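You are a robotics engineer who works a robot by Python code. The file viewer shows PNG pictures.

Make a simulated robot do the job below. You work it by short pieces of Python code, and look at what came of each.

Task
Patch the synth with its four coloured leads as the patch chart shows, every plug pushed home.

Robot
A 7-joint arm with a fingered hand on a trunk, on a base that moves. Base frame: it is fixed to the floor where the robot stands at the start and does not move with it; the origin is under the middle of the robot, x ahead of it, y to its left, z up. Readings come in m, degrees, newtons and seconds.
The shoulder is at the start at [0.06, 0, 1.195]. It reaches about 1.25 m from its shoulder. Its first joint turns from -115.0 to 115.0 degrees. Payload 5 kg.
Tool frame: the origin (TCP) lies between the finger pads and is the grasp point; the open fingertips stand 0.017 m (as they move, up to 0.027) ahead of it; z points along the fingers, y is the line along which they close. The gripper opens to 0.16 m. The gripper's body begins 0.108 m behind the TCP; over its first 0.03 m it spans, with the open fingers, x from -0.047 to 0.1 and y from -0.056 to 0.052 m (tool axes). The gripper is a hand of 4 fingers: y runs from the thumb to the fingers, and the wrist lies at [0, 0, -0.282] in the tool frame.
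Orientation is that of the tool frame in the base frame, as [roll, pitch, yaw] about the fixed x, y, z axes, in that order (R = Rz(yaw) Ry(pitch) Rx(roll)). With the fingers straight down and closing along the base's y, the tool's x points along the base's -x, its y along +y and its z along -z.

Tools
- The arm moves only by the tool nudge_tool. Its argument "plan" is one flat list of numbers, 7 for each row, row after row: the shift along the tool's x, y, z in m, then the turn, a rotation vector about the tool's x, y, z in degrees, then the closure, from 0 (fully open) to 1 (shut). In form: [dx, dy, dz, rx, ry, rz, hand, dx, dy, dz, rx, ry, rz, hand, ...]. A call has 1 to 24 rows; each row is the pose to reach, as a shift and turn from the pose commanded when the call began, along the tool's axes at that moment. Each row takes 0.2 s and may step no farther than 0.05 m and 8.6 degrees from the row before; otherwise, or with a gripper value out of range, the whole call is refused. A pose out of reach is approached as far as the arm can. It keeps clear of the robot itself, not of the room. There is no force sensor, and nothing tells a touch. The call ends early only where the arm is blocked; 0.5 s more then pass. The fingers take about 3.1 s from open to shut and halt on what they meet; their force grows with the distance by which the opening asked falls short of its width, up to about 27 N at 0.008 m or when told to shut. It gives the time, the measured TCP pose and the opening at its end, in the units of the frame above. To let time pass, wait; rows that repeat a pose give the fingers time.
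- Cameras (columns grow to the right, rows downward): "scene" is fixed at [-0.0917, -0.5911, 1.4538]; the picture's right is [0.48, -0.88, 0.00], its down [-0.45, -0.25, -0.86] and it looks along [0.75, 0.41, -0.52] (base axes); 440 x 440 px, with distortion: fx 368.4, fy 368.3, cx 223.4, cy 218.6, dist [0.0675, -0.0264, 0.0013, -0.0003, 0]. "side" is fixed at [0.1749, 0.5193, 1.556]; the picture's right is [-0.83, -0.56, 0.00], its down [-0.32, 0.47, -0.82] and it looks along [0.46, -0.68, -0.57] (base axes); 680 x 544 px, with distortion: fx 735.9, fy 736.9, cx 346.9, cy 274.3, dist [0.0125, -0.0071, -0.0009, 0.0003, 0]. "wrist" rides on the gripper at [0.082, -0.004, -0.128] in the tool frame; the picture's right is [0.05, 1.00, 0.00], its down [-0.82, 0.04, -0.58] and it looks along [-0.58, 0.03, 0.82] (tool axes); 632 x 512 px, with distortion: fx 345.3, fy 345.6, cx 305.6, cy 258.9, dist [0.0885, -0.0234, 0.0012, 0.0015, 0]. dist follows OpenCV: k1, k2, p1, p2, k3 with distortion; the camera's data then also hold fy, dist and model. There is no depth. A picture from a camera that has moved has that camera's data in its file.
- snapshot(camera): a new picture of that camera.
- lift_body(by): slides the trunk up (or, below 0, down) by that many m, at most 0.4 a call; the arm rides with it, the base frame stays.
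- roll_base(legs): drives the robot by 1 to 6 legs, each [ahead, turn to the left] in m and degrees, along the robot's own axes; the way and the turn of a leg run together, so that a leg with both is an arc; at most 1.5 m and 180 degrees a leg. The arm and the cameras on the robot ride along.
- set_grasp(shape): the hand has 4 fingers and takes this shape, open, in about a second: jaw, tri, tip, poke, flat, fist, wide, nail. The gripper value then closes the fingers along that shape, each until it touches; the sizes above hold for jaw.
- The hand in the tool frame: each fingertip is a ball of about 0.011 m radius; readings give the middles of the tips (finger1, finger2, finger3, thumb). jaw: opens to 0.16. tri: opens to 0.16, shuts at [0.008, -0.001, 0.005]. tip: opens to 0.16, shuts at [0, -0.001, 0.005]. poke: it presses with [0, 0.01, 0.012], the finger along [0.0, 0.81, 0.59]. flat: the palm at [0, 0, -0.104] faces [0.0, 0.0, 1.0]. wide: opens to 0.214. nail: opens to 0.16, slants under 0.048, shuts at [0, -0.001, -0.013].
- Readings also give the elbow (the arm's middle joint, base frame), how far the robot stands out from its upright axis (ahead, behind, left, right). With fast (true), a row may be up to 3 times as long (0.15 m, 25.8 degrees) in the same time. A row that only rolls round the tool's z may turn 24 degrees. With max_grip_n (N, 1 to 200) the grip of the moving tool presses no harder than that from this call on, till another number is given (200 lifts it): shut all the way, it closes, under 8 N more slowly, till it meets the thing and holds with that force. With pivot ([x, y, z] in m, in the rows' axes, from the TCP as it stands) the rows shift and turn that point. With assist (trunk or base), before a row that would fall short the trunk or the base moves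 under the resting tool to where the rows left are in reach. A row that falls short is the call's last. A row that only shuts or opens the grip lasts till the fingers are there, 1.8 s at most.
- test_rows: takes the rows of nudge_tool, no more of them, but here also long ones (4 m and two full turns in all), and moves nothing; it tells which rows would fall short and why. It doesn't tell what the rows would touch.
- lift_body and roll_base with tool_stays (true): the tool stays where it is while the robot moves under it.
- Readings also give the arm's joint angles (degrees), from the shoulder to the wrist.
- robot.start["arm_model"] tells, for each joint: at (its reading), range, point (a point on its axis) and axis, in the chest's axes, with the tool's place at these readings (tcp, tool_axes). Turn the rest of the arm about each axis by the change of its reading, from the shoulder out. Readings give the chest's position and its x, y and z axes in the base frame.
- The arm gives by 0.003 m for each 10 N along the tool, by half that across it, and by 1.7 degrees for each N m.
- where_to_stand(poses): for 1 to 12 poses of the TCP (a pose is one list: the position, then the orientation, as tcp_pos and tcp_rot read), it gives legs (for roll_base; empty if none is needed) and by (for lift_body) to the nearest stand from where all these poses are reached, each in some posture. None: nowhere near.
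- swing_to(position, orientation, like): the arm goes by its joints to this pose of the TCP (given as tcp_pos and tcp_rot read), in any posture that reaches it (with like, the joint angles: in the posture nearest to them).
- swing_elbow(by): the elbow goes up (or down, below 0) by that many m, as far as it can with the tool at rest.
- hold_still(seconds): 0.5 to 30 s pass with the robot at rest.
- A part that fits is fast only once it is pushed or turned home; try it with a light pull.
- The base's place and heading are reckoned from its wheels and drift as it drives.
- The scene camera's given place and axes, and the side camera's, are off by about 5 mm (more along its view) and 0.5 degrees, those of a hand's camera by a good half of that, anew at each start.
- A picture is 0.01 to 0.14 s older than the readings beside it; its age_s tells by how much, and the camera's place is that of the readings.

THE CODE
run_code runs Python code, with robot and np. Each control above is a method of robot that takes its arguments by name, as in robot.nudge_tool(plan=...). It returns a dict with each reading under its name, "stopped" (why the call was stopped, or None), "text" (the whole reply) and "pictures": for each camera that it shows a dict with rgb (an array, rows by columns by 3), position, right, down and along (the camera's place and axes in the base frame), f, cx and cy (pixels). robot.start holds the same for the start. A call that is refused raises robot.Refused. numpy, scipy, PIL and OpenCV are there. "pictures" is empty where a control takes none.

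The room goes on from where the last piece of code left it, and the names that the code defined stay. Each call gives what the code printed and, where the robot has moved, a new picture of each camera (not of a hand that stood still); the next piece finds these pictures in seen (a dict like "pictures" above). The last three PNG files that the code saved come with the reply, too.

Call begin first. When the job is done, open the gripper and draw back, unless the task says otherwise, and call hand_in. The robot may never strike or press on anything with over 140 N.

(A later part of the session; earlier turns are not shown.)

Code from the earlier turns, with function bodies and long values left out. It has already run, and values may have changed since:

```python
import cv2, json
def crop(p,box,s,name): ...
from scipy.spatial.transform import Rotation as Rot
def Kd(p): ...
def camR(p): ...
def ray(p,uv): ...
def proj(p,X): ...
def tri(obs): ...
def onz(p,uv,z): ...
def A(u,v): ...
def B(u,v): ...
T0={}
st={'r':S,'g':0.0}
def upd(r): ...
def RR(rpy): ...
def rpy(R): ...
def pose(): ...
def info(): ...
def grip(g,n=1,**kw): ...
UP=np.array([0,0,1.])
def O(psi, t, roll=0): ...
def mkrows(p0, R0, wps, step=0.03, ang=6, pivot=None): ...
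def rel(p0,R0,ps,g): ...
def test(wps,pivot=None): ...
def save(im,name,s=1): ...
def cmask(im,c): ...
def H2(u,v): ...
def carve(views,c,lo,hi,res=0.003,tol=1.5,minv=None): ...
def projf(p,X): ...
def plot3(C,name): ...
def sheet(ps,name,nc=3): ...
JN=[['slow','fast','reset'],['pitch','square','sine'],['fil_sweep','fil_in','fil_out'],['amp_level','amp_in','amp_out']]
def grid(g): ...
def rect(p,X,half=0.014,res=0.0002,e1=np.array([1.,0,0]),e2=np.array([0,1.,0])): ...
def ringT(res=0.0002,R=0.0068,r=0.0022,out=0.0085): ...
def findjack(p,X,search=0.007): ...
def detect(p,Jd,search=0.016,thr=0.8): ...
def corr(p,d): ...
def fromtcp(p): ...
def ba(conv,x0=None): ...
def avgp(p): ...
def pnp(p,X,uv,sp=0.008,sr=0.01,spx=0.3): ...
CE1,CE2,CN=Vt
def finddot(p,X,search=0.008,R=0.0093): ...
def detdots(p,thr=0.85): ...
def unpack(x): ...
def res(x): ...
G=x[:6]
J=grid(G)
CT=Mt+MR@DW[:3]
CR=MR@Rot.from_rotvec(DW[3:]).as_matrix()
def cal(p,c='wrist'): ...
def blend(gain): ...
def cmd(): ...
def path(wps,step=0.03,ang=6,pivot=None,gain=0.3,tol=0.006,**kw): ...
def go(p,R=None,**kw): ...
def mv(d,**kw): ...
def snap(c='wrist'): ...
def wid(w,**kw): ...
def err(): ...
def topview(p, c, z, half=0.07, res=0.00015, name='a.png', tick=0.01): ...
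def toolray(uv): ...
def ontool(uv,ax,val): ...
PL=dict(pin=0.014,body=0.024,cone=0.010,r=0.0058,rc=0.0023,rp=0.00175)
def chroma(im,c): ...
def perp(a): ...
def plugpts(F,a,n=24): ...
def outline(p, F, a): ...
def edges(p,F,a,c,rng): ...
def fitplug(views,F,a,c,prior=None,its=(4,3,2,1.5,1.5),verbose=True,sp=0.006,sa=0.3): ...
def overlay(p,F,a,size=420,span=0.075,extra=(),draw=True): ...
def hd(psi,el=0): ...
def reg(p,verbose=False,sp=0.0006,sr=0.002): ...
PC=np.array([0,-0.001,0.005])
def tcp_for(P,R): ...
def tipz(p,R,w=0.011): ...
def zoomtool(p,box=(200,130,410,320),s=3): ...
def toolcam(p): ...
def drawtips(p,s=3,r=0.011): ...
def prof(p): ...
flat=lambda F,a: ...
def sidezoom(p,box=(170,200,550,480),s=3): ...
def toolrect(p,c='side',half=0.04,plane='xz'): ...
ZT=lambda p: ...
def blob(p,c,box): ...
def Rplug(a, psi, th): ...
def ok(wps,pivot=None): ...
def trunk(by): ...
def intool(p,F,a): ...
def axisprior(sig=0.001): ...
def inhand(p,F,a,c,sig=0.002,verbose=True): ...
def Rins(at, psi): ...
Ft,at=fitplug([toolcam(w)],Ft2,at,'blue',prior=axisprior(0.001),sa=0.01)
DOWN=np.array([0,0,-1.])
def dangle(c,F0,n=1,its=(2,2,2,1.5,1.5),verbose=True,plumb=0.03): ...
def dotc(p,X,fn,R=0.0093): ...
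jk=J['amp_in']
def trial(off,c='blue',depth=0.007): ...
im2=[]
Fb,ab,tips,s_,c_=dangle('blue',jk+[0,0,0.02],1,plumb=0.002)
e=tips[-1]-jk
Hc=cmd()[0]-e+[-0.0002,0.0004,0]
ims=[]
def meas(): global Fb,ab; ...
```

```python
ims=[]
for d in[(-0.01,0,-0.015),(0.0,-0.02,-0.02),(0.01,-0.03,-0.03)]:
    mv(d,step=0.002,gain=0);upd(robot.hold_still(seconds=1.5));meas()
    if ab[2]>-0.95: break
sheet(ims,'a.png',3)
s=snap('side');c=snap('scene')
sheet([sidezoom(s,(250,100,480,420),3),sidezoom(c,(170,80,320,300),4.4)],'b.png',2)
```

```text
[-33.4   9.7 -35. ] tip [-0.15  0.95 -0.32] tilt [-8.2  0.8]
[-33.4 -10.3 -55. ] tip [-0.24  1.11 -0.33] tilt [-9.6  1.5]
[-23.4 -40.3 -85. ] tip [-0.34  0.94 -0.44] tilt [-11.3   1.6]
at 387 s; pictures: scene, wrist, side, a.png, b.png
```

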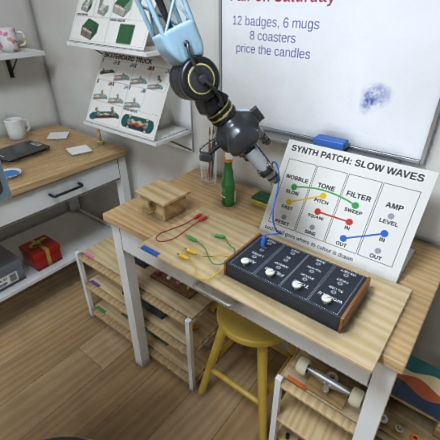

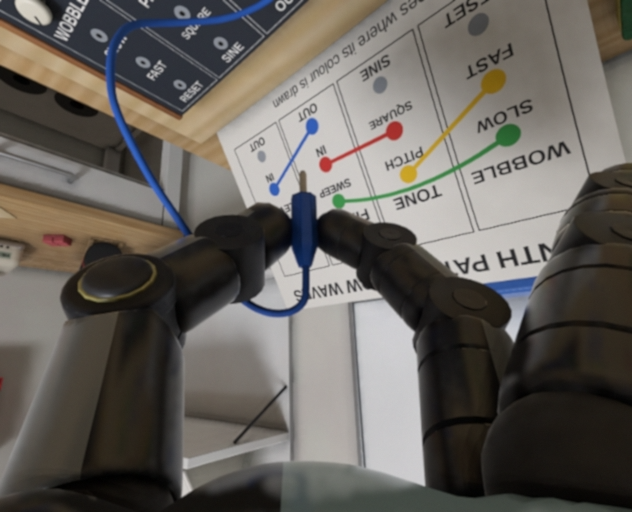

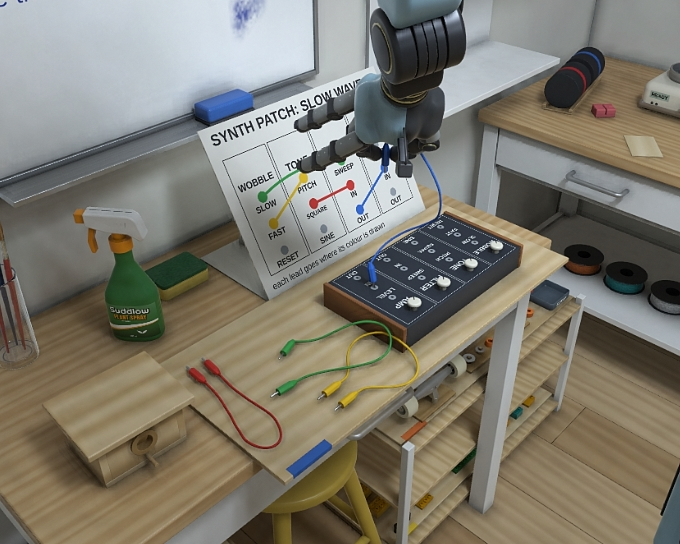

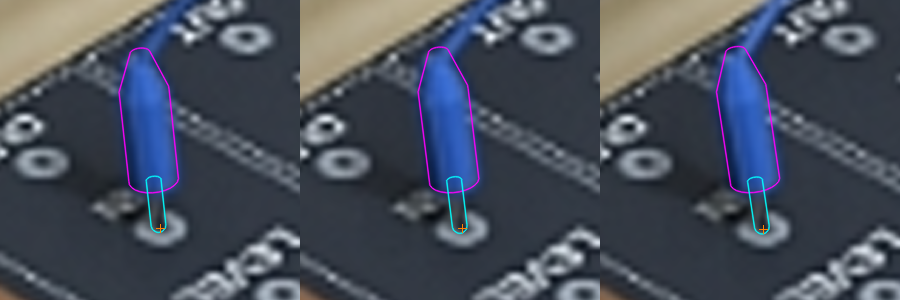

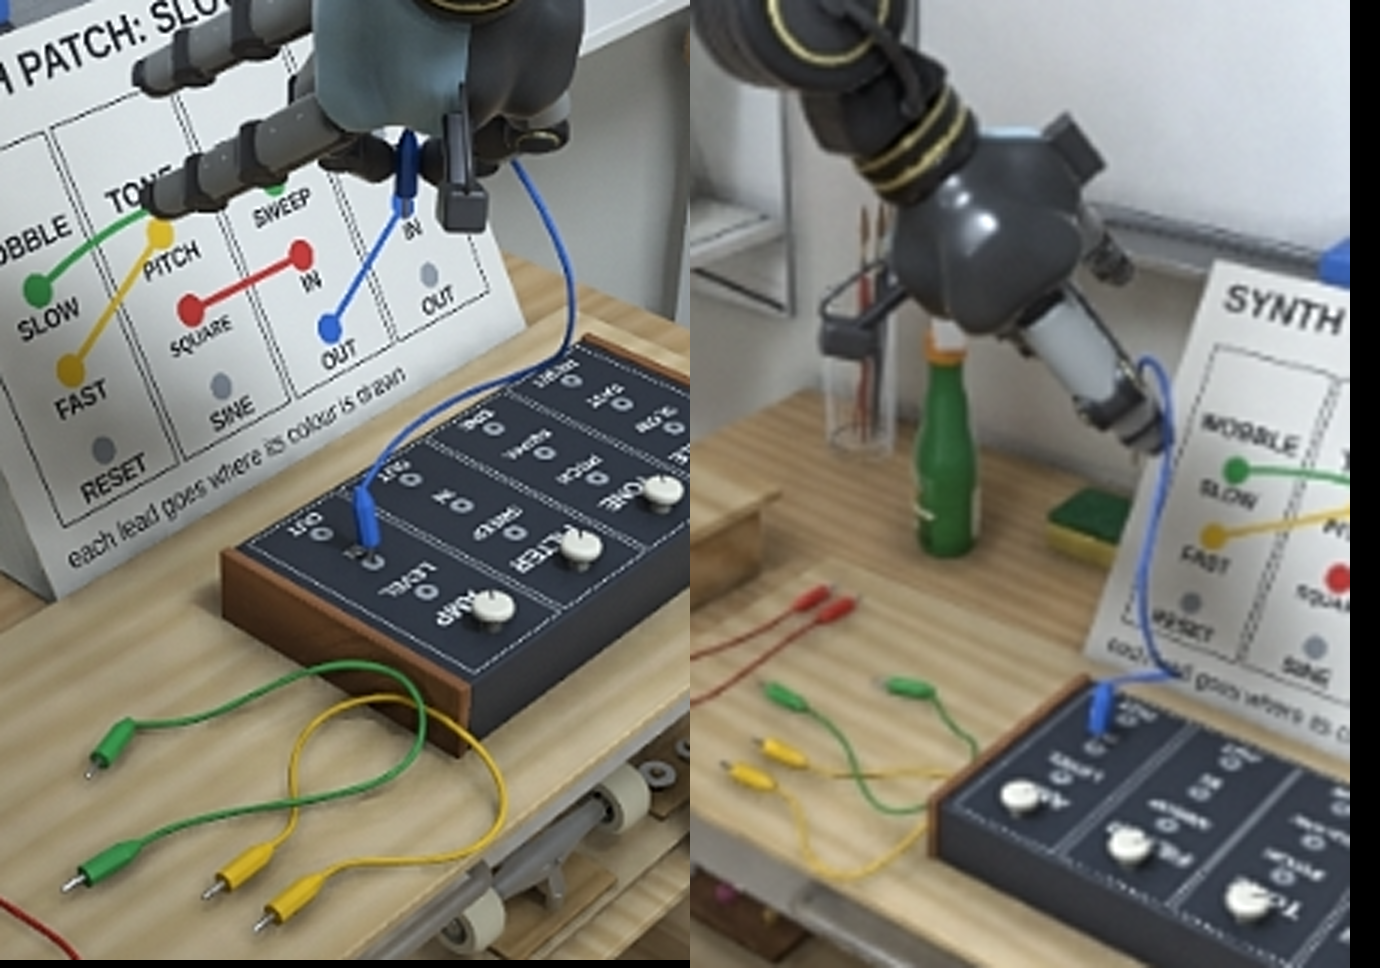

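```python
info()
w=snap();Ft,at=fitplug([toolcam(w)],Ft,at,'blue',prior=axisprior(0.001),sa=0.01);tipt=Ft+at*PL['pin']
def tcp_tip(X,R): return np.array(X)-R@tipt
jk=J['fil_out']
for psi in(235,250,260):
    wps=[((0.69,-0.35,1.09),Rins(at,190)),((0.70,-0.37,1.07),Rins(at,psi)),(tcp_tip(jk+[0,0,0.05],Rins(at,psi)),Rins(at,psi)),(tcp_tip(jk+[0,0,-0.014],Rins(at,psi)),Rins(at,psi))]
    print(psi,ok(wps))
```

```text
t 386.9 pos [0.6711, -0.3169, 1.0911] rot [175.8, 38.8, 123.4] w 0.0062 q [-0.6, 44.5, -24.0, 123.0, 20.1, -18.1, -68.0] elbow [0.4386, -0.0158, 1.7248] chest z 1.396
blue F [0.0079 0.0008 0.0239] a [ 0.6287 -0.0361  0.7768] psi -3.3 el 51.0 med 0.22 n [35] sd [0.46 0.15 0.92] [0.4 0.6]
235 True
250 True
260 True
at 387 s; pictures: scene, wrist, side
```

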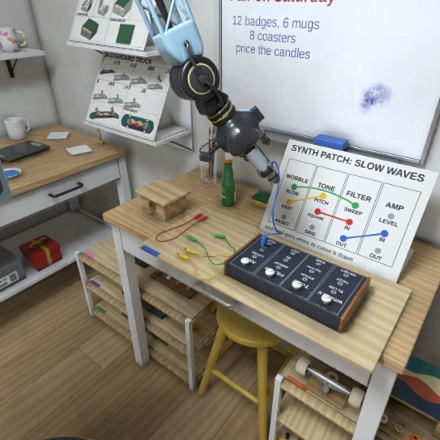

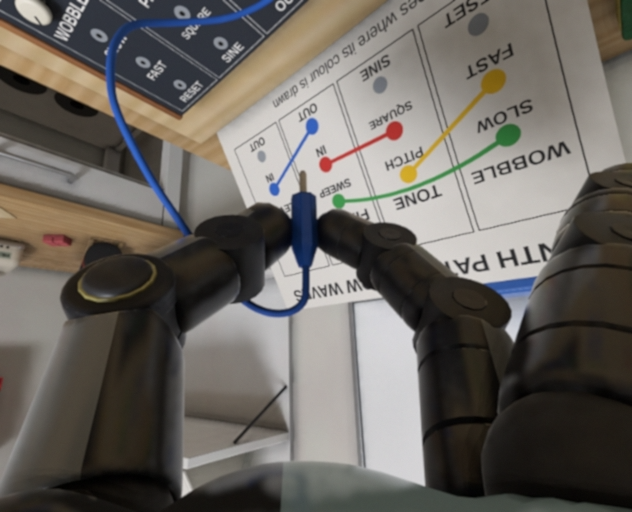

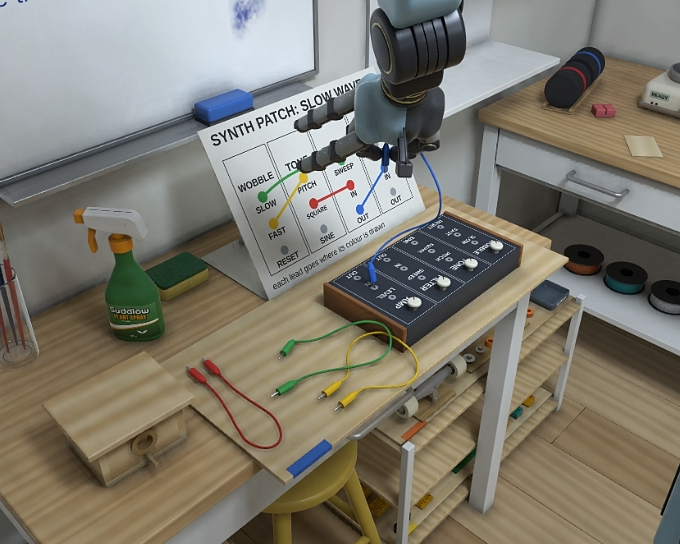

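```python
def chain(P,r,n=5):
    P=np.array(P,float);o=[]
    for i in range(len(P)-1):
        for t in np.linspace(0,1,n): o.append(np.r_[P[i]+(P[i+1]-P[i])*t,r[i]+(r[i+1]-r[i])*t])
    return o
def handmodel(w=0.011,spare=0.0,shape='tip'):
    # spare 0 = standing aside, 1 = drawn in as when squeezing
    d=(w-0.02)/2;H={}
    if shape=='tip':
        H['thumb']=chain([(0,-0.0225-d,0.004),(0,-0.033-d,-0.0175),(0,-0.057-d*0.7,-0.051),(0,-0.035,-0.105)],[0.012,0.0155,0.018,0.018])+[np.array([x,-0.026-d,0.018,0.0015]) for x in(-.004,.004)]
        H['finger']=chain([(0,0.0205+d,0.006),(0,0.040+d,-0.011),(0,0.0545+d*0.7,-0.05),(0,0.04,-0.105)],[0.010,0.0125,0.014,0.015])+[np.array([x,0.021+d,0.018,0.0015]) for x in(-.004,.004)]
    else:
        H['thumb']=chain([(0,-0.0225-d,-0.014),(0,-0.045-d,-0.020),(0,-0.068-d*0.7,-0.053),(0,-0.035,-0.105)],[0.012,0.0145,0.018,0.018])
        H['finger']=chain([(0,0.0205+d,-0.012),(0,0.0455+d,-0.020),(0,0.068+d*0.7,-0.053),(0,0.04,-0.105)],[0.010,0.012,0.014,0.015])
    A_=np.array([(0.124,-0.015),(0.113,-0.039),(0.084,-0.070),(0.04,-0.105)]);B_=np.array([(0.094,0.005),(0.090,-0.021),(0.072,-0.059),(0.04,-0.105)]);C_=A_+(B_-A_)*spare
    for nm,x in(('sp1',0.03),('sp3',-0.03)): H[nm]=chain([(x,y,z) for y,z in C_],[0.012,0.0125,0.014,0.015])
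    H['palm']=[np.array([x,y,z,0.02]) for x in(-0.028,0,0.028) for y in(-0.036,0,0.032) for z in(-0.124,-0.15,-0.18)]+[np.array([-0.055,0,-0.175,0.018])]
    H['cam']=chain([(0.087,-0.004,-0.134),(0.05,-0.004,-0.15)],[0.017,0.012])
    H['wrist']=chain([(0,0,-0.2),(0,0,-0.282)],[0.042,0.065])
    return {k:np.array(v) for k,v in H.items()}
E1=hd(np.degrees(G[3]));E2=hd(np.degrees(G[3])+90)
KN={n:J[JN[i][0]]-E1*0.0437 for i,n in enumerate('WTFA')};print(KN)
def sbox(X,c,h,ax):
    q=abs((X-c)@ax)-h;return np.linalg.norm(np.maximum(q,0),axis=1)+np.minimum(q.max(1),0)
AX=np.array([E1,E2,UP]).T
SYC=(T0['synFLtop']+T0['synBRtop'])/2;SYH=abs((T0['synFLtop']-T0['synBRtop'])@AX)/2;SYC[2]=0.8315;SYH[2]=0.0225;print(SYC,SYH)
BDC=(np.array([0.5771,0.0644,0])+T0['boardBR'])/2;BDH=abs((np.array([0.5771,0.0644,0])-T0['boardBR'])@AX)/2;BDC[2]=0.8065;BDH[2]=0.0025;print(BDC,BDH)
CHC=(T0['chartTR']+T0['chartBL'])/2;CAX=np.array([CE1,CE2,CN]).T;CHH=abs((T0['chartTR']-T0['chartBL'])@CAX)/2;CHH[2]=0.003
def seg(X,a,b):
    t=np.clip((X-a)@(b-a)/((b-a)@(b-a)),0,1);return np.linalg.norm(X-a-t[:,None]*(b-a),axis=1)
def clear(T,R,H,plugs={},show=0.02):
    out={}
    for part,S_ in H.items():
        X=T+S_[:,:3]@R.T;r=S_[:,3];ds={'synth':sbox(X,SYC,SYH,AX),'board':sbox(X,BDC,BDH,AX),'chart':sbox(X,CHC,CHH,CAX)}
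        for n,k in KN.items():
            q=np.stack([np.linalg.norm(X[:,:2]-k[:2],axis=1)-0.0125,X[:,2]-0.872],1);ds['knob'+n]=np.linalg.norm(np.maximum(q,0),axis=1)+np.minimum(q.max(1),0)
        for n,(F,a) in plugs.items(): ds[n]=seg(X,F-a*0.003,F-a*0.03)-0.0058
        for n,d in ds.items():
            v=(d-r).min()
            if n not in out or v<out[n][0]: out[n]=(v,part)
    return ' '.join('%s:%.0f(%s)'%(n,v*1000,p) for n,(v,p) in sorted(out.items(),key=lambda x:x[1][0]) if v<show)
for psi in range(220,281,7):
    Rr=Rins(at,psi);Tt=tcp_tip(jk+[0,0,-0.010],Rr)
    print(psi,'|',clear(Tt,Rr,handmodel(0.009,1),{'B':(Fb,ab)}),'|',clear(Tt,Rr,handmodel(0.02,0),{'B':(Fb,ab)}))
R=Rins(at,262)
path([((0.69,-0.35,1.09),Rins(at,190)),((0.695,-0.37,1.07),R)],step=0.005,ang=3);info()
ims=[];meas();w=snap();s=snap('side');c=snap('scene')
sheet([sidezoom(s,(250,100,530,420),3),sidezoom(c,(170,80,370,300),4.4)],'b.png',2)
```

```text
{'W': array([ 0.5593, -0.5072,  0.854 ]), 'T': array([ 0.5717, -0.4342,  0.854 ]), 'F': array([ 0.584 , -0.3612,  0.854 ]), 'A': array([ 0.5963, -0.2883,  0.854 ])}
[ 0.639  -0.4082  0.8315] [0.0851 0.1606 0.0225]
[ 0.6675 -0.3078  0.8065] [0.1512 0.3519 0.0025]
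220 | synth:-4(sp1) B:8(sp3) knobF:12(sp1) | knobA:-1(sp1) synth:9(thumb)
227 | synth:-4(sp1) knobF:5(sp1) B:17(sp3) | synth:9(thumb) knobF:11(sp1) knobA:12(sp1)
234 | synth:-4(sp1) knobF:-1(sp1) | knobF:1(sp1) synth:9(thumb)
241 | synth:-4(sp1) knobF:-3(sp1) | knobF:-5(sp1) synth:9(thumb)
248 | synth:-4(sp1) knobF:-2(sp1) | knobF:-5(sp1) synth:9(thumb)
255 | synth:-4(sp1) knobF:4(sp1) | knobF:3(sp1) synth:9(thumb) knobT:20(sp1)
262 | synth:-4(sp1) knobF:13(sp1) knobT:20(sp1) | synth:9(thumb) knobT:9(sp1) knobF:16(sp1)
269 | synth:-4(sp1) knobT:18(sp1) knobF:20(sp3) | knobT:-2(sp1) synth:9(thumb)
276 | synth:-4(sp1) knobT:18(sp1) knobF:19(sp3) | knobT:-5(sp1) synth:9(thumb)
t 397.7 pos [0.6953, -0.3688, 1.0711] rot [177.5, 38.7, -102.2] w 0.006 q [40.7, 62.6, -1.7, 72.7, -145.2, -72.5, -49.5] elbow [0.4112, -0.3024, 1.5858] chest z 1.3959
[   1.2  -94.3 -103.7] tip [-26.5   79.92  -0.1 ] tilt [-13.1   0.5]
at 398 s; pictures: scene, wrist, side, b.png
```

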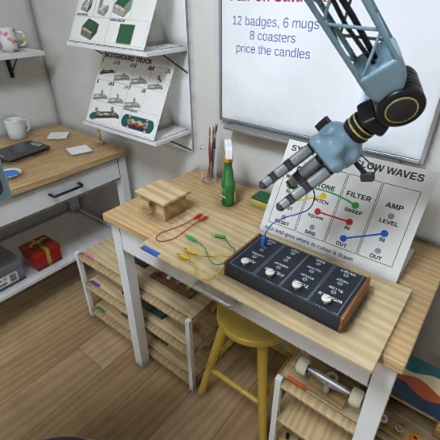

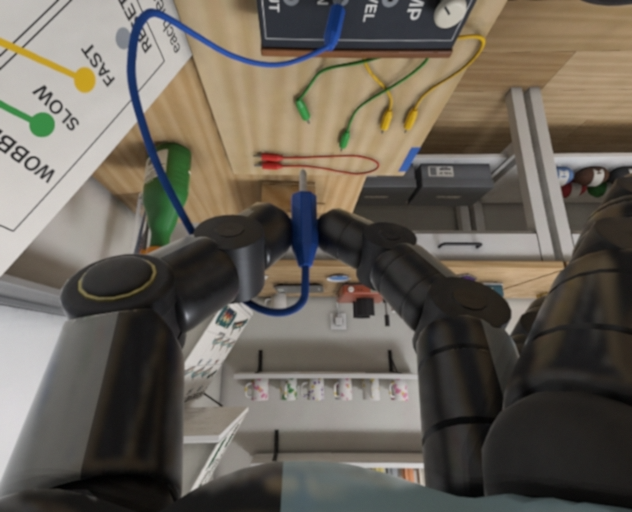

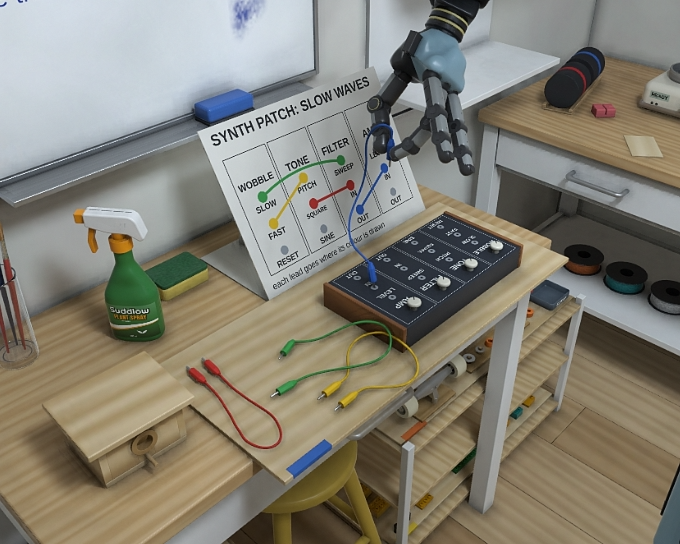

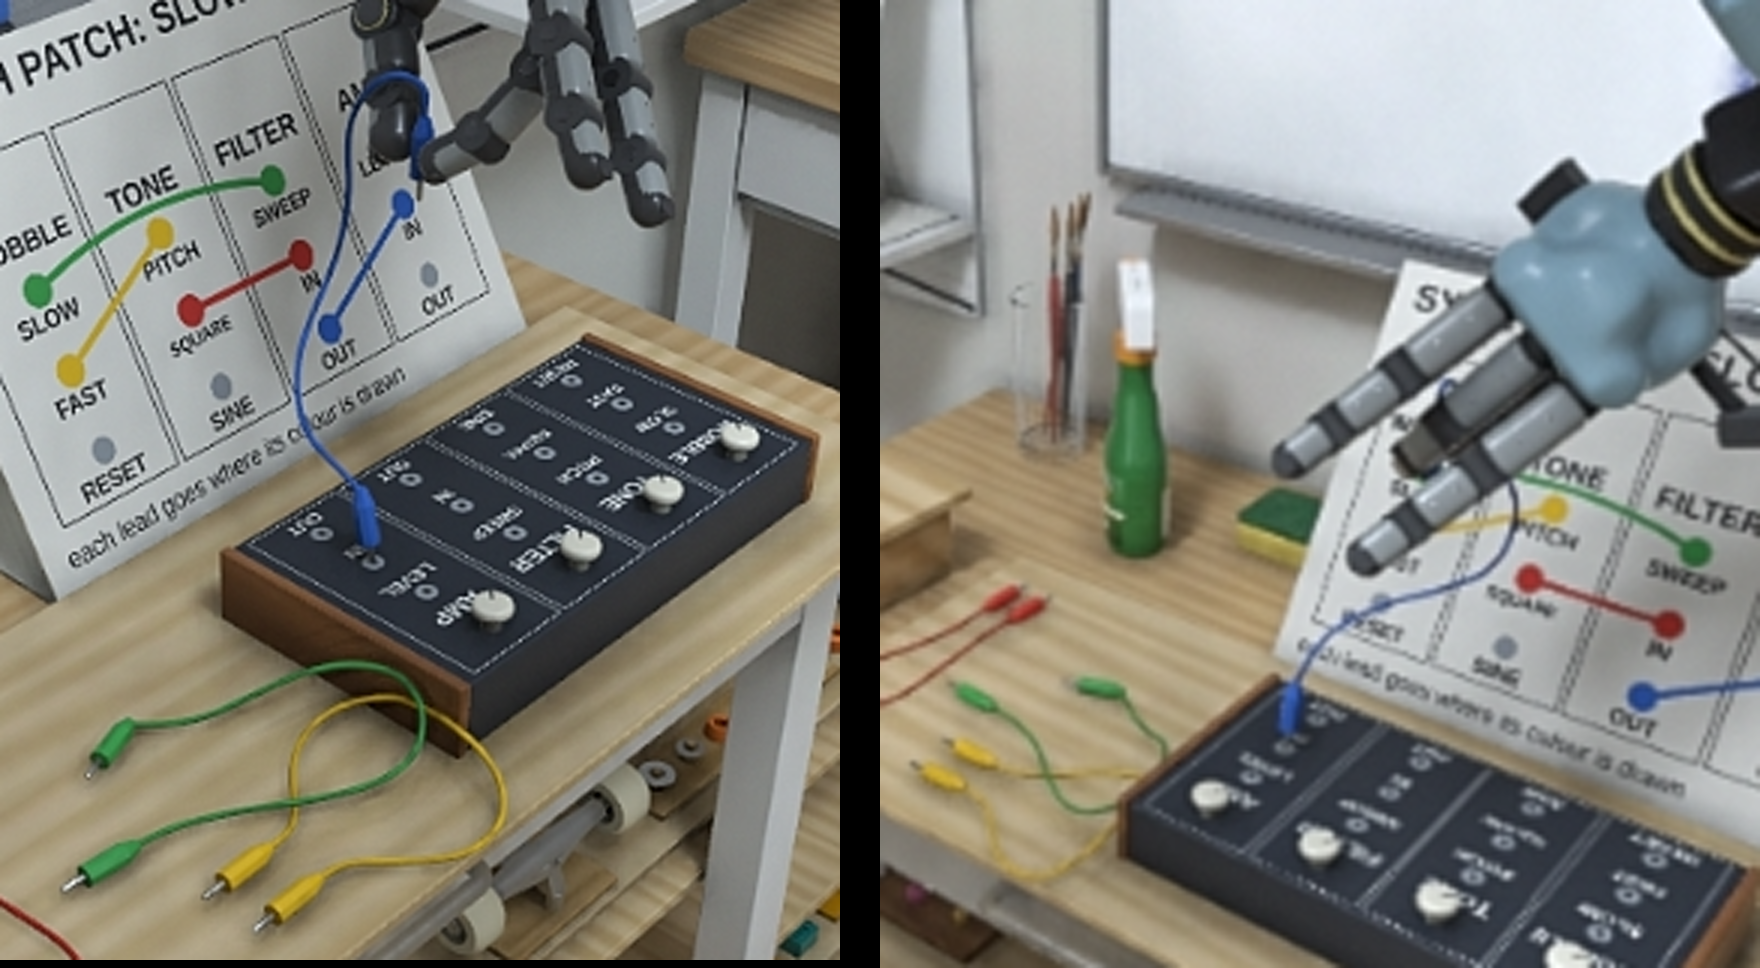

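```python
R=Rins(at,261)
path([(tcp_tip(jk+[0,0,0.06],R),R),(tcp_tip(jk+[0,0,0.012],R),R)],step=0.006);info();print(err(),st['r']['fingertips'])
w=snap();s=snap('side');c=snap('scene')
def tp_from(q):
    Rt=camR(q)@CR.T;return np.array(q['position'])-Rt@CT,Rt
q=reg(w,True);tp,tR=tp_from(q)
Fa,aa=fitplug([q],tp+tR@Ft,tR@at,'blue')
Fa,aa=fitplug([q,cal(s,'side')],Fa,aa,'blue');print((Fa+aa*0.014-jk)*1000,'tool',tR.T@(Fa-tp),tR.T@aa)
Fb,ab=fitplug([q,cal(s,'side'),cal(c,'scene')],Fb,ab,'blue');print((Fb+ab*0.014-J['amp_in'])*1000)
sheet([overlay(q,Fa,aa,600,0.08,extra=[jk]),overlay(cal(s,'side'),Fa,aa,600,0.08,extra=[jk]),overlay(q,Fb,ab,600,0.08,extra=[J['amp_in']])],'a.png',3)
```

```text
t 404.3 pos [0.7021, -0.3918, 0.9027] rot [177.4, 38.8, -103.2] w 0.006 q [40.1, 79.8, -5.0, 59.0, -140.7, -70.8, -53.0] elbow [0.4387, -0.3249, 1.4398] chest z 1.3942
(array([ 0.2122, -1.105 , -0.5549]), array([-0.1144, -0.0072, -0.0075])) [[0.0302, 0.121, -0.0108], [0.0003, 0.0154, 0.007], [-0.0299, 0.1179, -0.0091], [-0.0001, -0.0157, 0.0043]]
reg 7 [-0.4376  0.5117  0.0764  0.1979  0.4055 -0.4455] 0.33
blue F [ 0.7024 -0.3881  0.8827] a [ 0.0214  0.0142 -0.9997] psi 33.6 el -88.5 med 0.23 n [35] sd [0.19 0.9  0.85] [6.4 1.1]
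blue F [ 0.7022 -0.3892  0.8834] a [ 0.0267  0.044  -0.9987] psi 58.8 el -87.1 med 0.19 n [34, 28] sd [0.13 0.43 0.16] [1.2 0.4]
[ 0.6534 -7.3879 15.431 ] tool [0.0113 0.0005 0.0174] [ 0.5882 -0.0529  0.807 ]
blue F [ 0.6786 -0.3009  0.8676] a [-0.2405  0.0344 -0.97  ] psi 171.9 el -75.9 med 0.17 n [1, 43, 43] sd [0.54 0.45 0.34] [1.3 1.3]
[-1.5945  1.4349  0.0655]
at 404 s; pictures: scene, wrist, side, a.png
```

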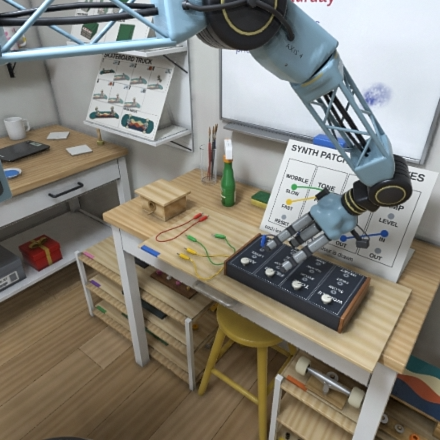

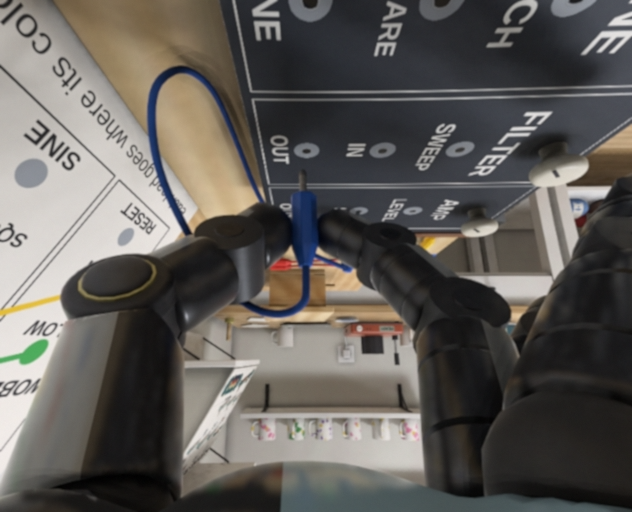

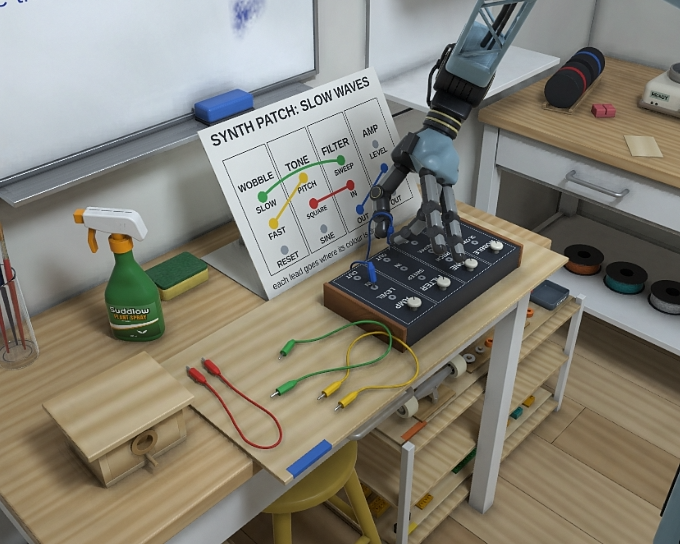

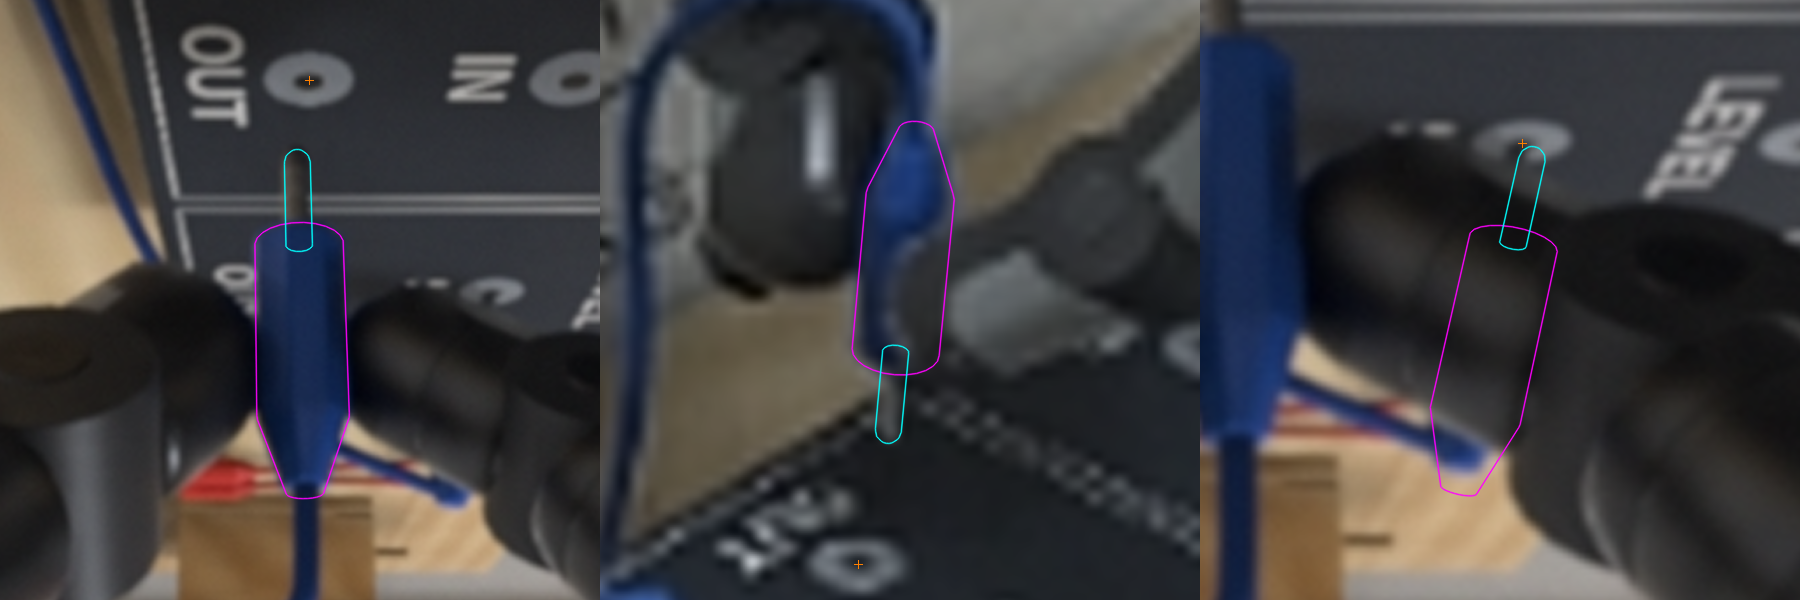

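```python
def held(c,Ft,at,use_side=True,use_scene=False,sig=0.0015,jk=None,verbose=True):
    w=snap();q=reg(w);tp,tR=tp_from(q);vs=[q]
    s=cal(snap('side'),'side');sc=cal(snap('scene'),'scene')
    if use_side: vs.append(s)
    if use_scene: vs.append(sc)
    pc=tp+tR@PC;yy=tR[:,1]
    def pr(F,a):
        d=pc-F;n=np.cross(yy,a);return [d@n/sig]
    F,a=fitplug(vs,tp+tR@Ft,tR@at,c,prior=pr,verbose=False,its=(3,2,2,1.5,1.5),sa=0.06)
    Ft,at=tR.T@(F-tp),tR.T@a;l=(Ft-PC)@at
    if verbose: print('tip-jack',np.round((F+a*PL['pin']-jk)*1000,2),'tilt',np.round(np.degrees(a[:2]),1),'theta %.1f pinch %.1f'%(np.degrees(np.arctan2(at[0],at[2])),l*1000),'off',np.round((Ft-at*l-PC)*1000,1),'tcp(img)',tp,'cmd-img',np.round((cmd()[0]-tp)*1000,1))
    return dict(F=F,a=a,Ft=Ft,at=at,q=q,s=s,sc=sc,tp=tp,tR=tR,w=w)
def show(h,jk,name='a.png',span=0.05):
    ims=[overlay(h[k],h['F']+h['a']*0.016,h['a'],600,span,draw=False) for k in('q','s','sc')]
    def ov(p):
        c=projf(p,h['F']+h['a']*0.008)[0];dist=np.linalg.norm(h['F']+h['a']*0.016-p['position']);s=600/(span/dist*p['f']);T=lambda X:(projf(p,X)-c)*s+300
        return T
    for im,k in zip(ims,('q','s','sc')):
        T=ov(h[k])
        for X,col in((jk,(255,128,0)),(h['F']+h['a']*(PL['pin']-PL['rp']),(0,255,255)),(h['F'],(255,0,255))):
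            x,y=T(X)[0];cv2.drawMarker(im,(int(round(x)),int(round(y))),col,cv2.MARKER_CROSS,11,1)
    sheet(ims,name,3)
Ft,at=tR.T@(Fa-tp),tR.T@aa
e=Fa+aa*0.014-jk
mv([-e[0],-e[1]-0.0007,-(e[2]-0.004)],step=0.003,gain=0)
h=held('blue',Ft,at,jk=jk);show(h,jk)
```

```text
tip-jack [-0.03  1.29  3.06] tilt [2.5 4.3] theta 34.1 pinch 16.8 off [ 1.5  2.5 -0.8] tcp(img) [ 0.7019 -0.384   0.8919] cmd-img [-0.7  0.  -0. ]
at 406 s; pictures: scene, wrist, side, a.png
```

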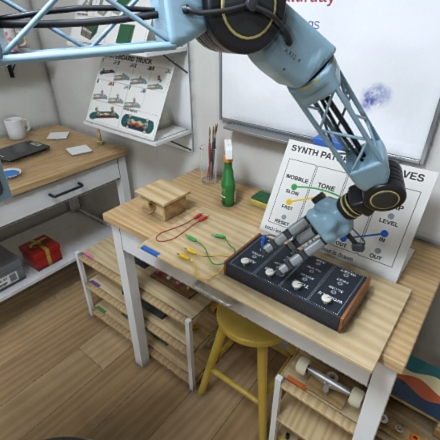

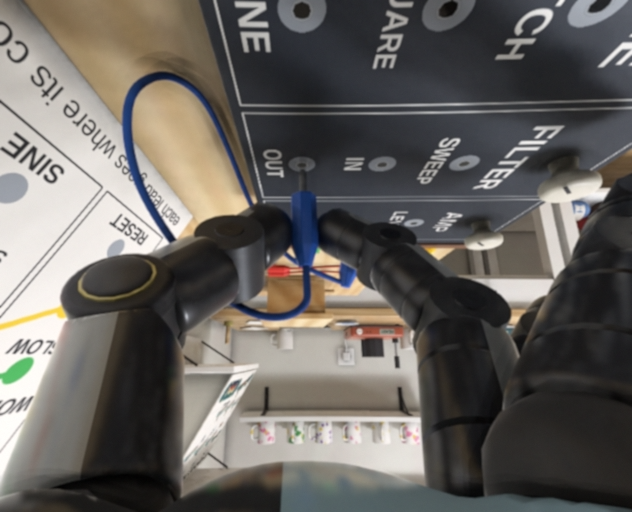

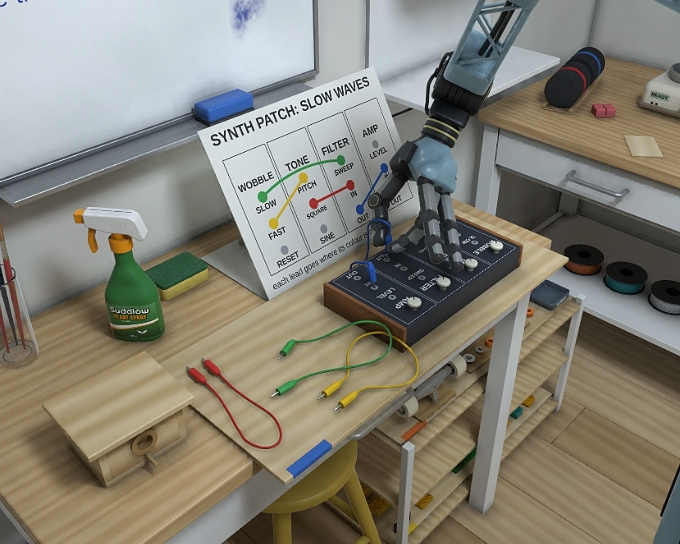

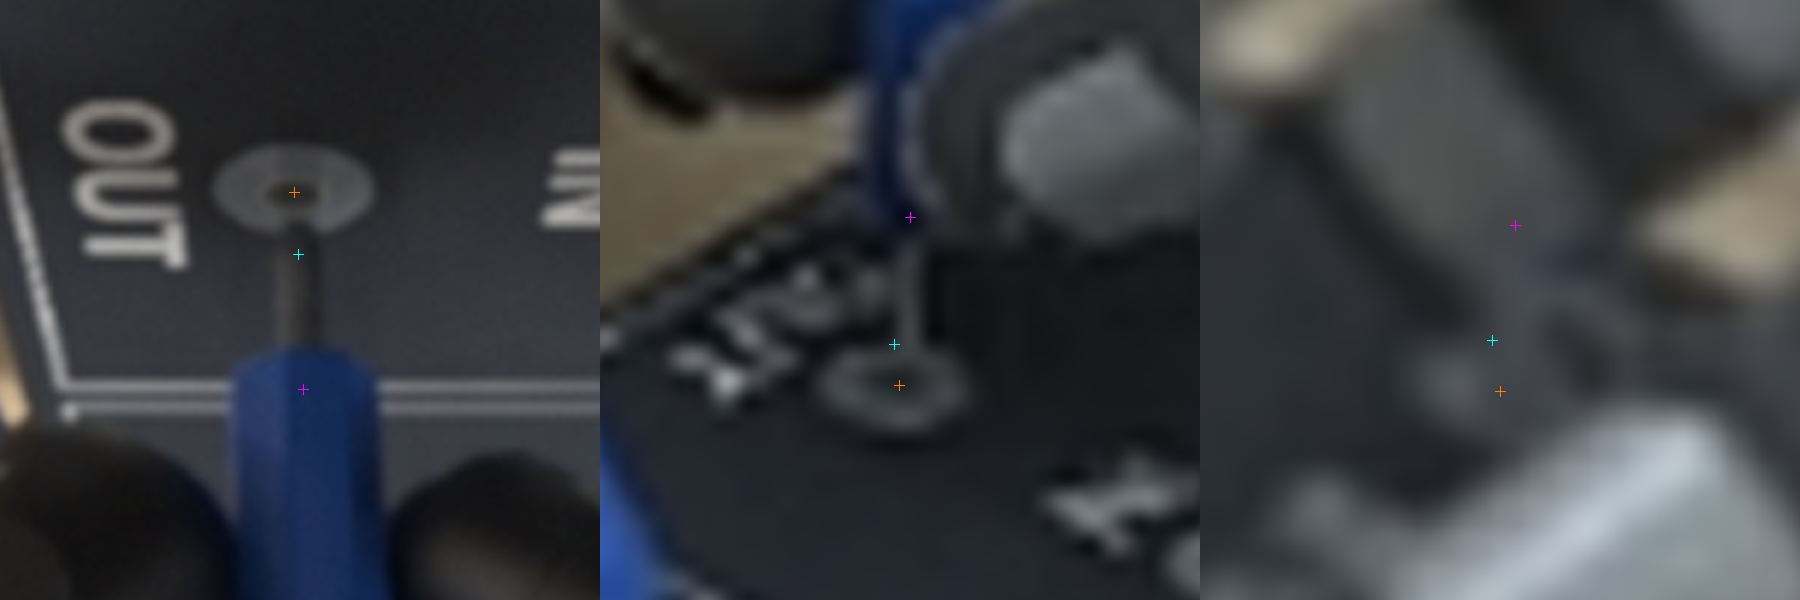

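```python
def zw(p,box=(262,125,342,285),s=4):
    return zoomtool(p,box,s)
def descend(steps,jk,step=0.001):
    ims=[]
    for dz in steps:
        mv([0,0,-dz],step=step,gain=0);w=snap();q=reg(w);tp,tR=tp_from(q)
        print('cmd z %.4f'%cmd()[0][2],'img-cmd',np.round((tp-cmd()[0])*1000,2),'rot',np.round(np.degrees(Rot.from_matrix(tR@cmd()[1].T).as_rotvec()),2),'meas',np.round(err()[0],1),'sp1',st['r']['fingertips'][0],'w',st['r']['gripper_width'])
        ims.append(zw(w))
    return ims
mv([0.0002,0.0003,0],gain=0)
ims=descend([0.002,0.0015,0.0015,0.0015,0.0015],jk);sheet(ims,'a.png',5)
```

```text
cmd z 0.8898 img-cmd [1.2  0.05 0.06] rot [-0.07  0.1  -0.06] meas [-0.   1.3  1. ] sp1 [0.0302, 0.121, -0.0108] w 0.006
cmd z 0.8883 img-cmd [ 1.36 -0.97  0.5 ] rot [ 0.05  0.03 -0.21] meas [0.3 0.  0.1] sp1 [0.0302, 0.121, -0.0108] w 0.006
cmd z 0.8868 img-cmd [ 1.22 -0.51  0.23] rot [ 0.07 -0.01 -0.05] meas [0.3 0.3 1. ] sp1 [0.0302, 0.121, -0.0108] w 0.006
cmd z 0.8853 img-cmd [0.94 0.15 0.53] rot [ 0.06  0.01 -0.02] meas [-0.4  1.   1.5] sp1 [0.0302, 0.1201, -0.011] w 0.006
cmd z 0.8838 img-cmd [ 1.14 -0.04  0.79] rot [ 0.02  0.14 -0.  ] meas [0.3 0.1 0.2] sp1 [0.0301, 0.1195, -0.01] w 0.006
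at 410 s; pictures: scene, wrist, side, a.png
```

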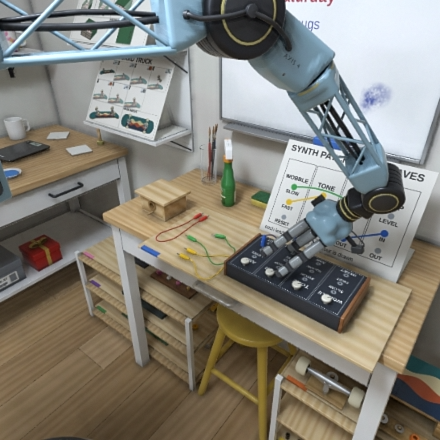

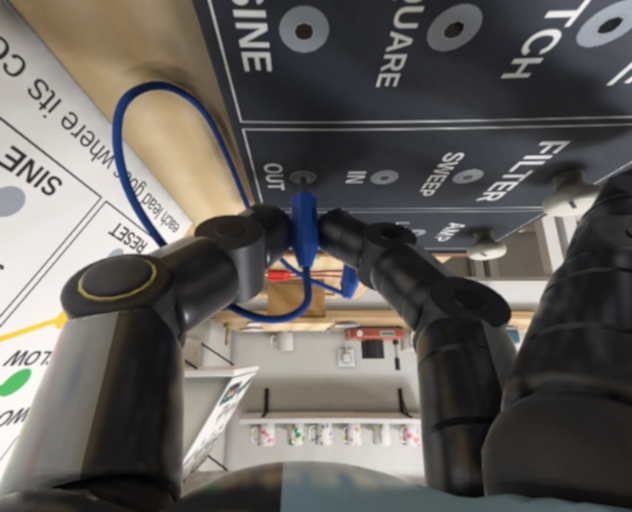

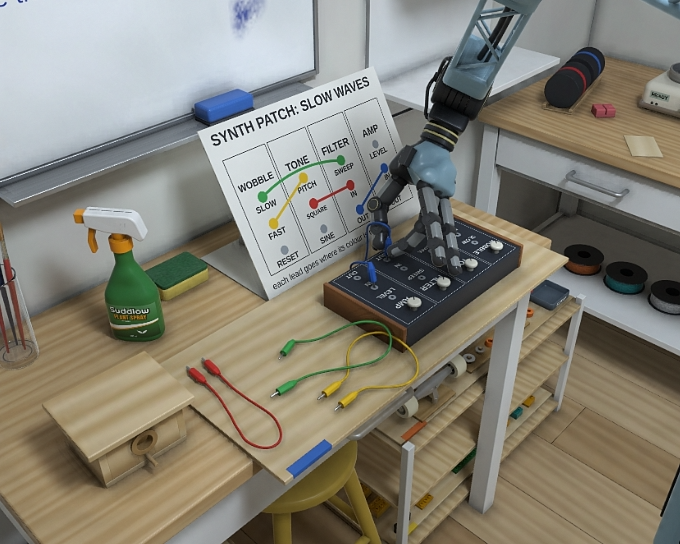

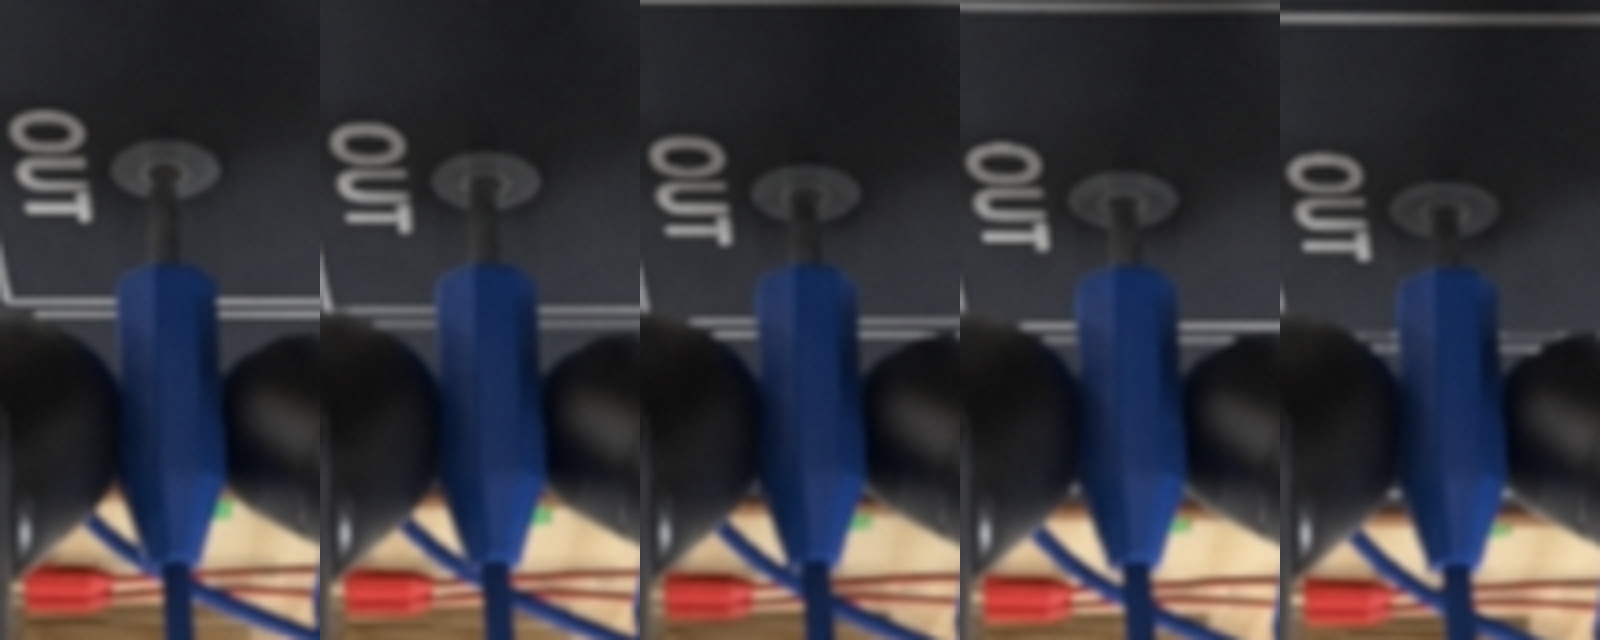

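```python
ims=descend([0.002,0.002,0.0015,0.0015,0.0015,0.0015],jk);sheet(ims,'a.png',6)
```

```text
cmd z 0.8818 img-cmd [0.79 0.1  0.53] rot [-0.01  0.05 -0.02] meas [ 0.5 -0.1  1.1] sp1 [0.0301, 0.1195, -0.01] w 0.0056
cmd z 0.8798 img-cmd [ 1.2  -0.17  0.36] rot [-0.01  0.05 -0.02] meas [ 0.4 -0.7  0.6] sp1 [0.0299, 0.1231, -0.0138] w 0.0056
cmd z 0.8783 img-cmd [ 1.27 -0.2   0.96] rot [-0.    0.04 -0.03] meas [0.5 0.2 1.7] sp1 [0.0299, 0.1231, -0.0138] w 0.0059
cmd z 0.8768 img-cmd [ 1.39 -0.31  1.54] rot [-0.02  0.06  0.  ] meas [ 2.2 -0.2  1.9] sp1 [0.0304, 0.1173, -0.009] w 0.0059
cmd z 0.8753 img-cmd [1.21 0.17 0.68] rot [-0.05  0.01 -0.06] meas [0.6 0.8 1.7] sp1 [0.0298, 0.12, -0.0113] w 0.0058
cmd z 0.8738 img-cmd [1.49 0.2  1.45] rot [-0.03  0.01 -0.07] meas [0.7 0.8 1. ] sp1 [0.0301, 0.1152, -0.0059] w 0.006
at 416 s; pictures: scene, wrist, side, a.png
```

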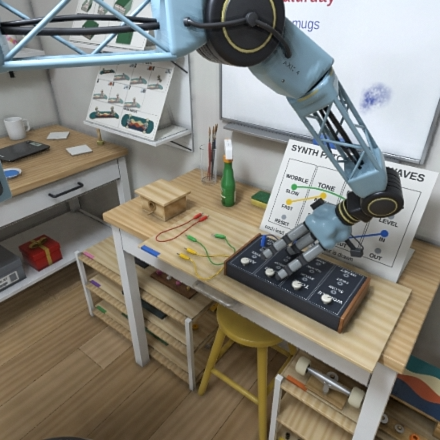

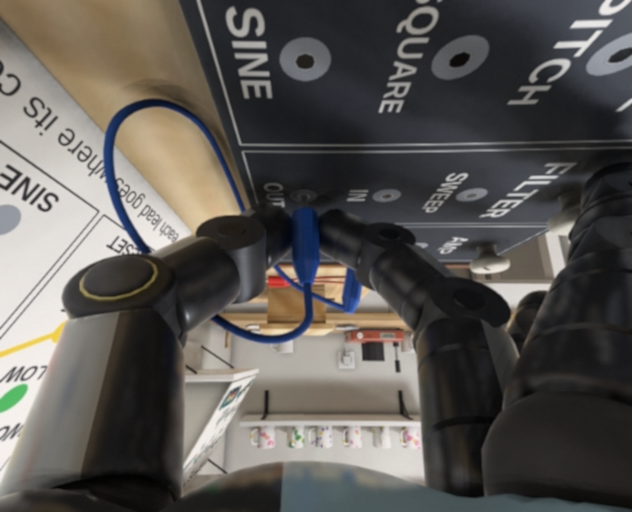

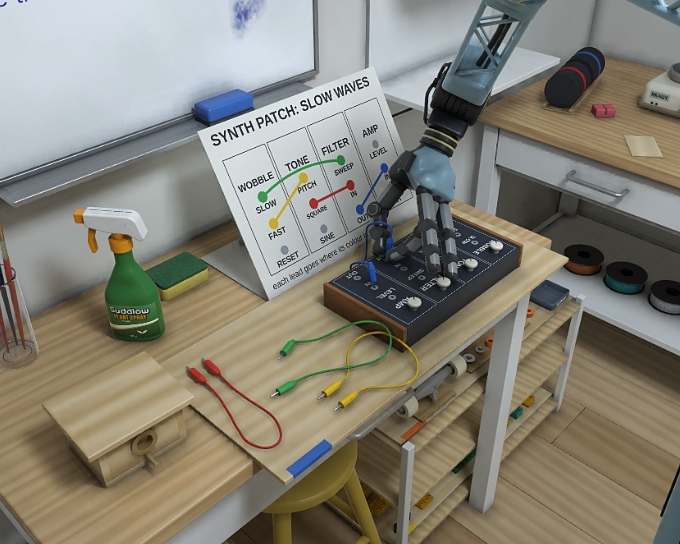

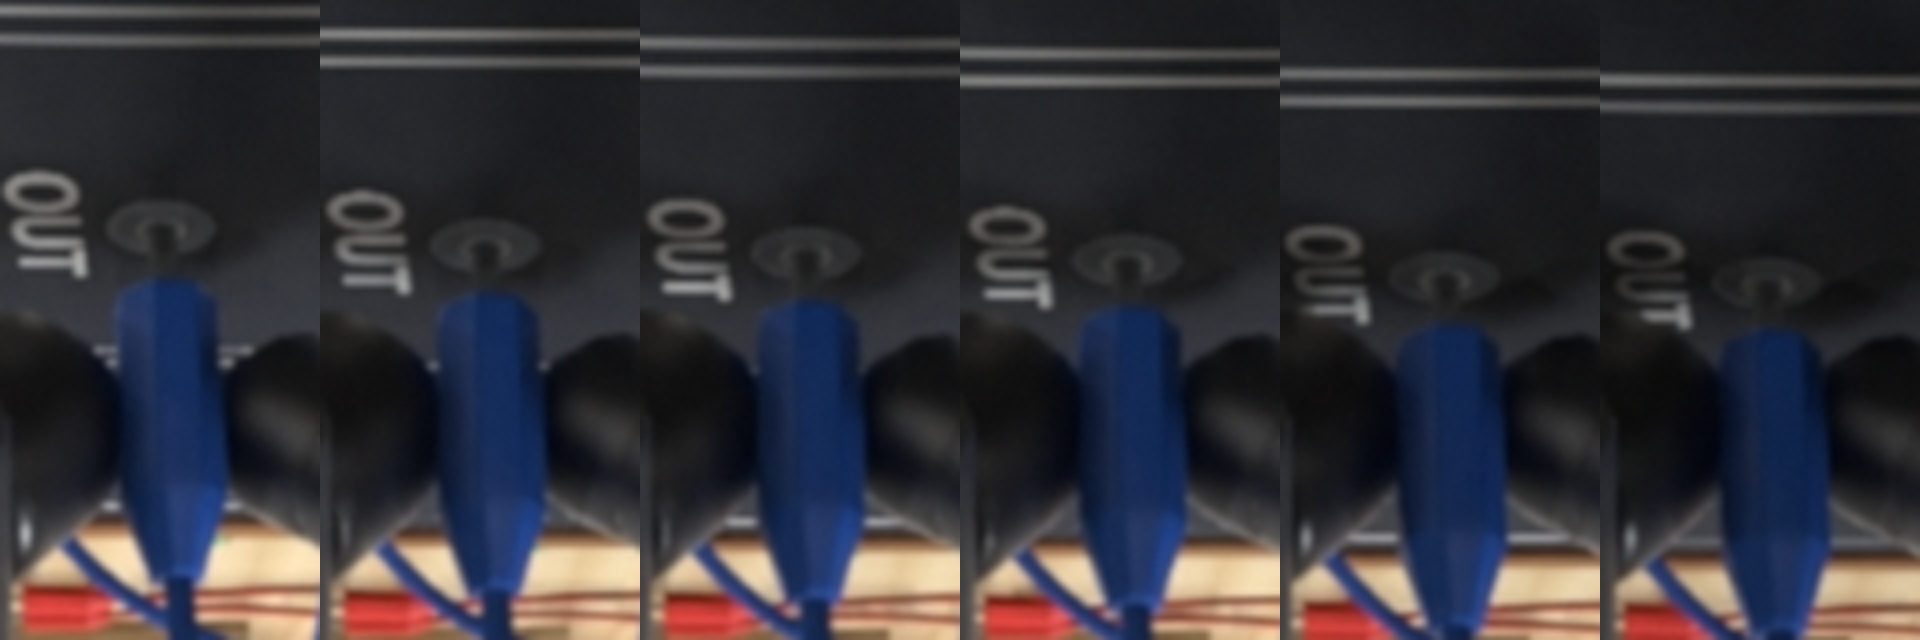

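```python
wid(0.017);mv([0,0,0.012],step=0.003,gain=0)
w=snap();q=reg(w,True);s=cal(snap('side'),'side');tp,tR=tp_from(q)
def injack(jk,sig=0.0003):
    def f(F,a):
        X=F+a*((jk[2]-0.003-F[2])/a[2]);return (X-jk)[:2]/sig
    return f
Fa,aa=fitplug([q,s],jk+[0,0,0.0085],DOWN,'blue',prior=injack(jk),sa=0.05);print('gap',(Fa[2]-jk[2])*1000)
print('pinch',(tp+tR@PC-jk)*1000)
sheet([overlay(q,Fa,aa,600,0.08,extra=[jk,tp+tR@PC]),overlay(s,Fa,aa,600,0.08,extra=[jk,tp+tR@PC])],'a.png',2)
```

```text
reg 4 [-0.4723 -0.8949  0.2783 -0.8626 -1.2245 -0.4628] 0.12
blue F [ 0.7018 -0.3822  0.8641] a [ 0.025   0.0769 -0.9967] psi 72.0 el -85.4 med 0.17 n [40, 32] sd [0.09 0.19 0.12] [0.7 0.3]
gap 10.136378918203736
pinch [ 2.5528  0.2719 27.3353]
at 419 s; pictures: scene, wrist, side, a.png
```

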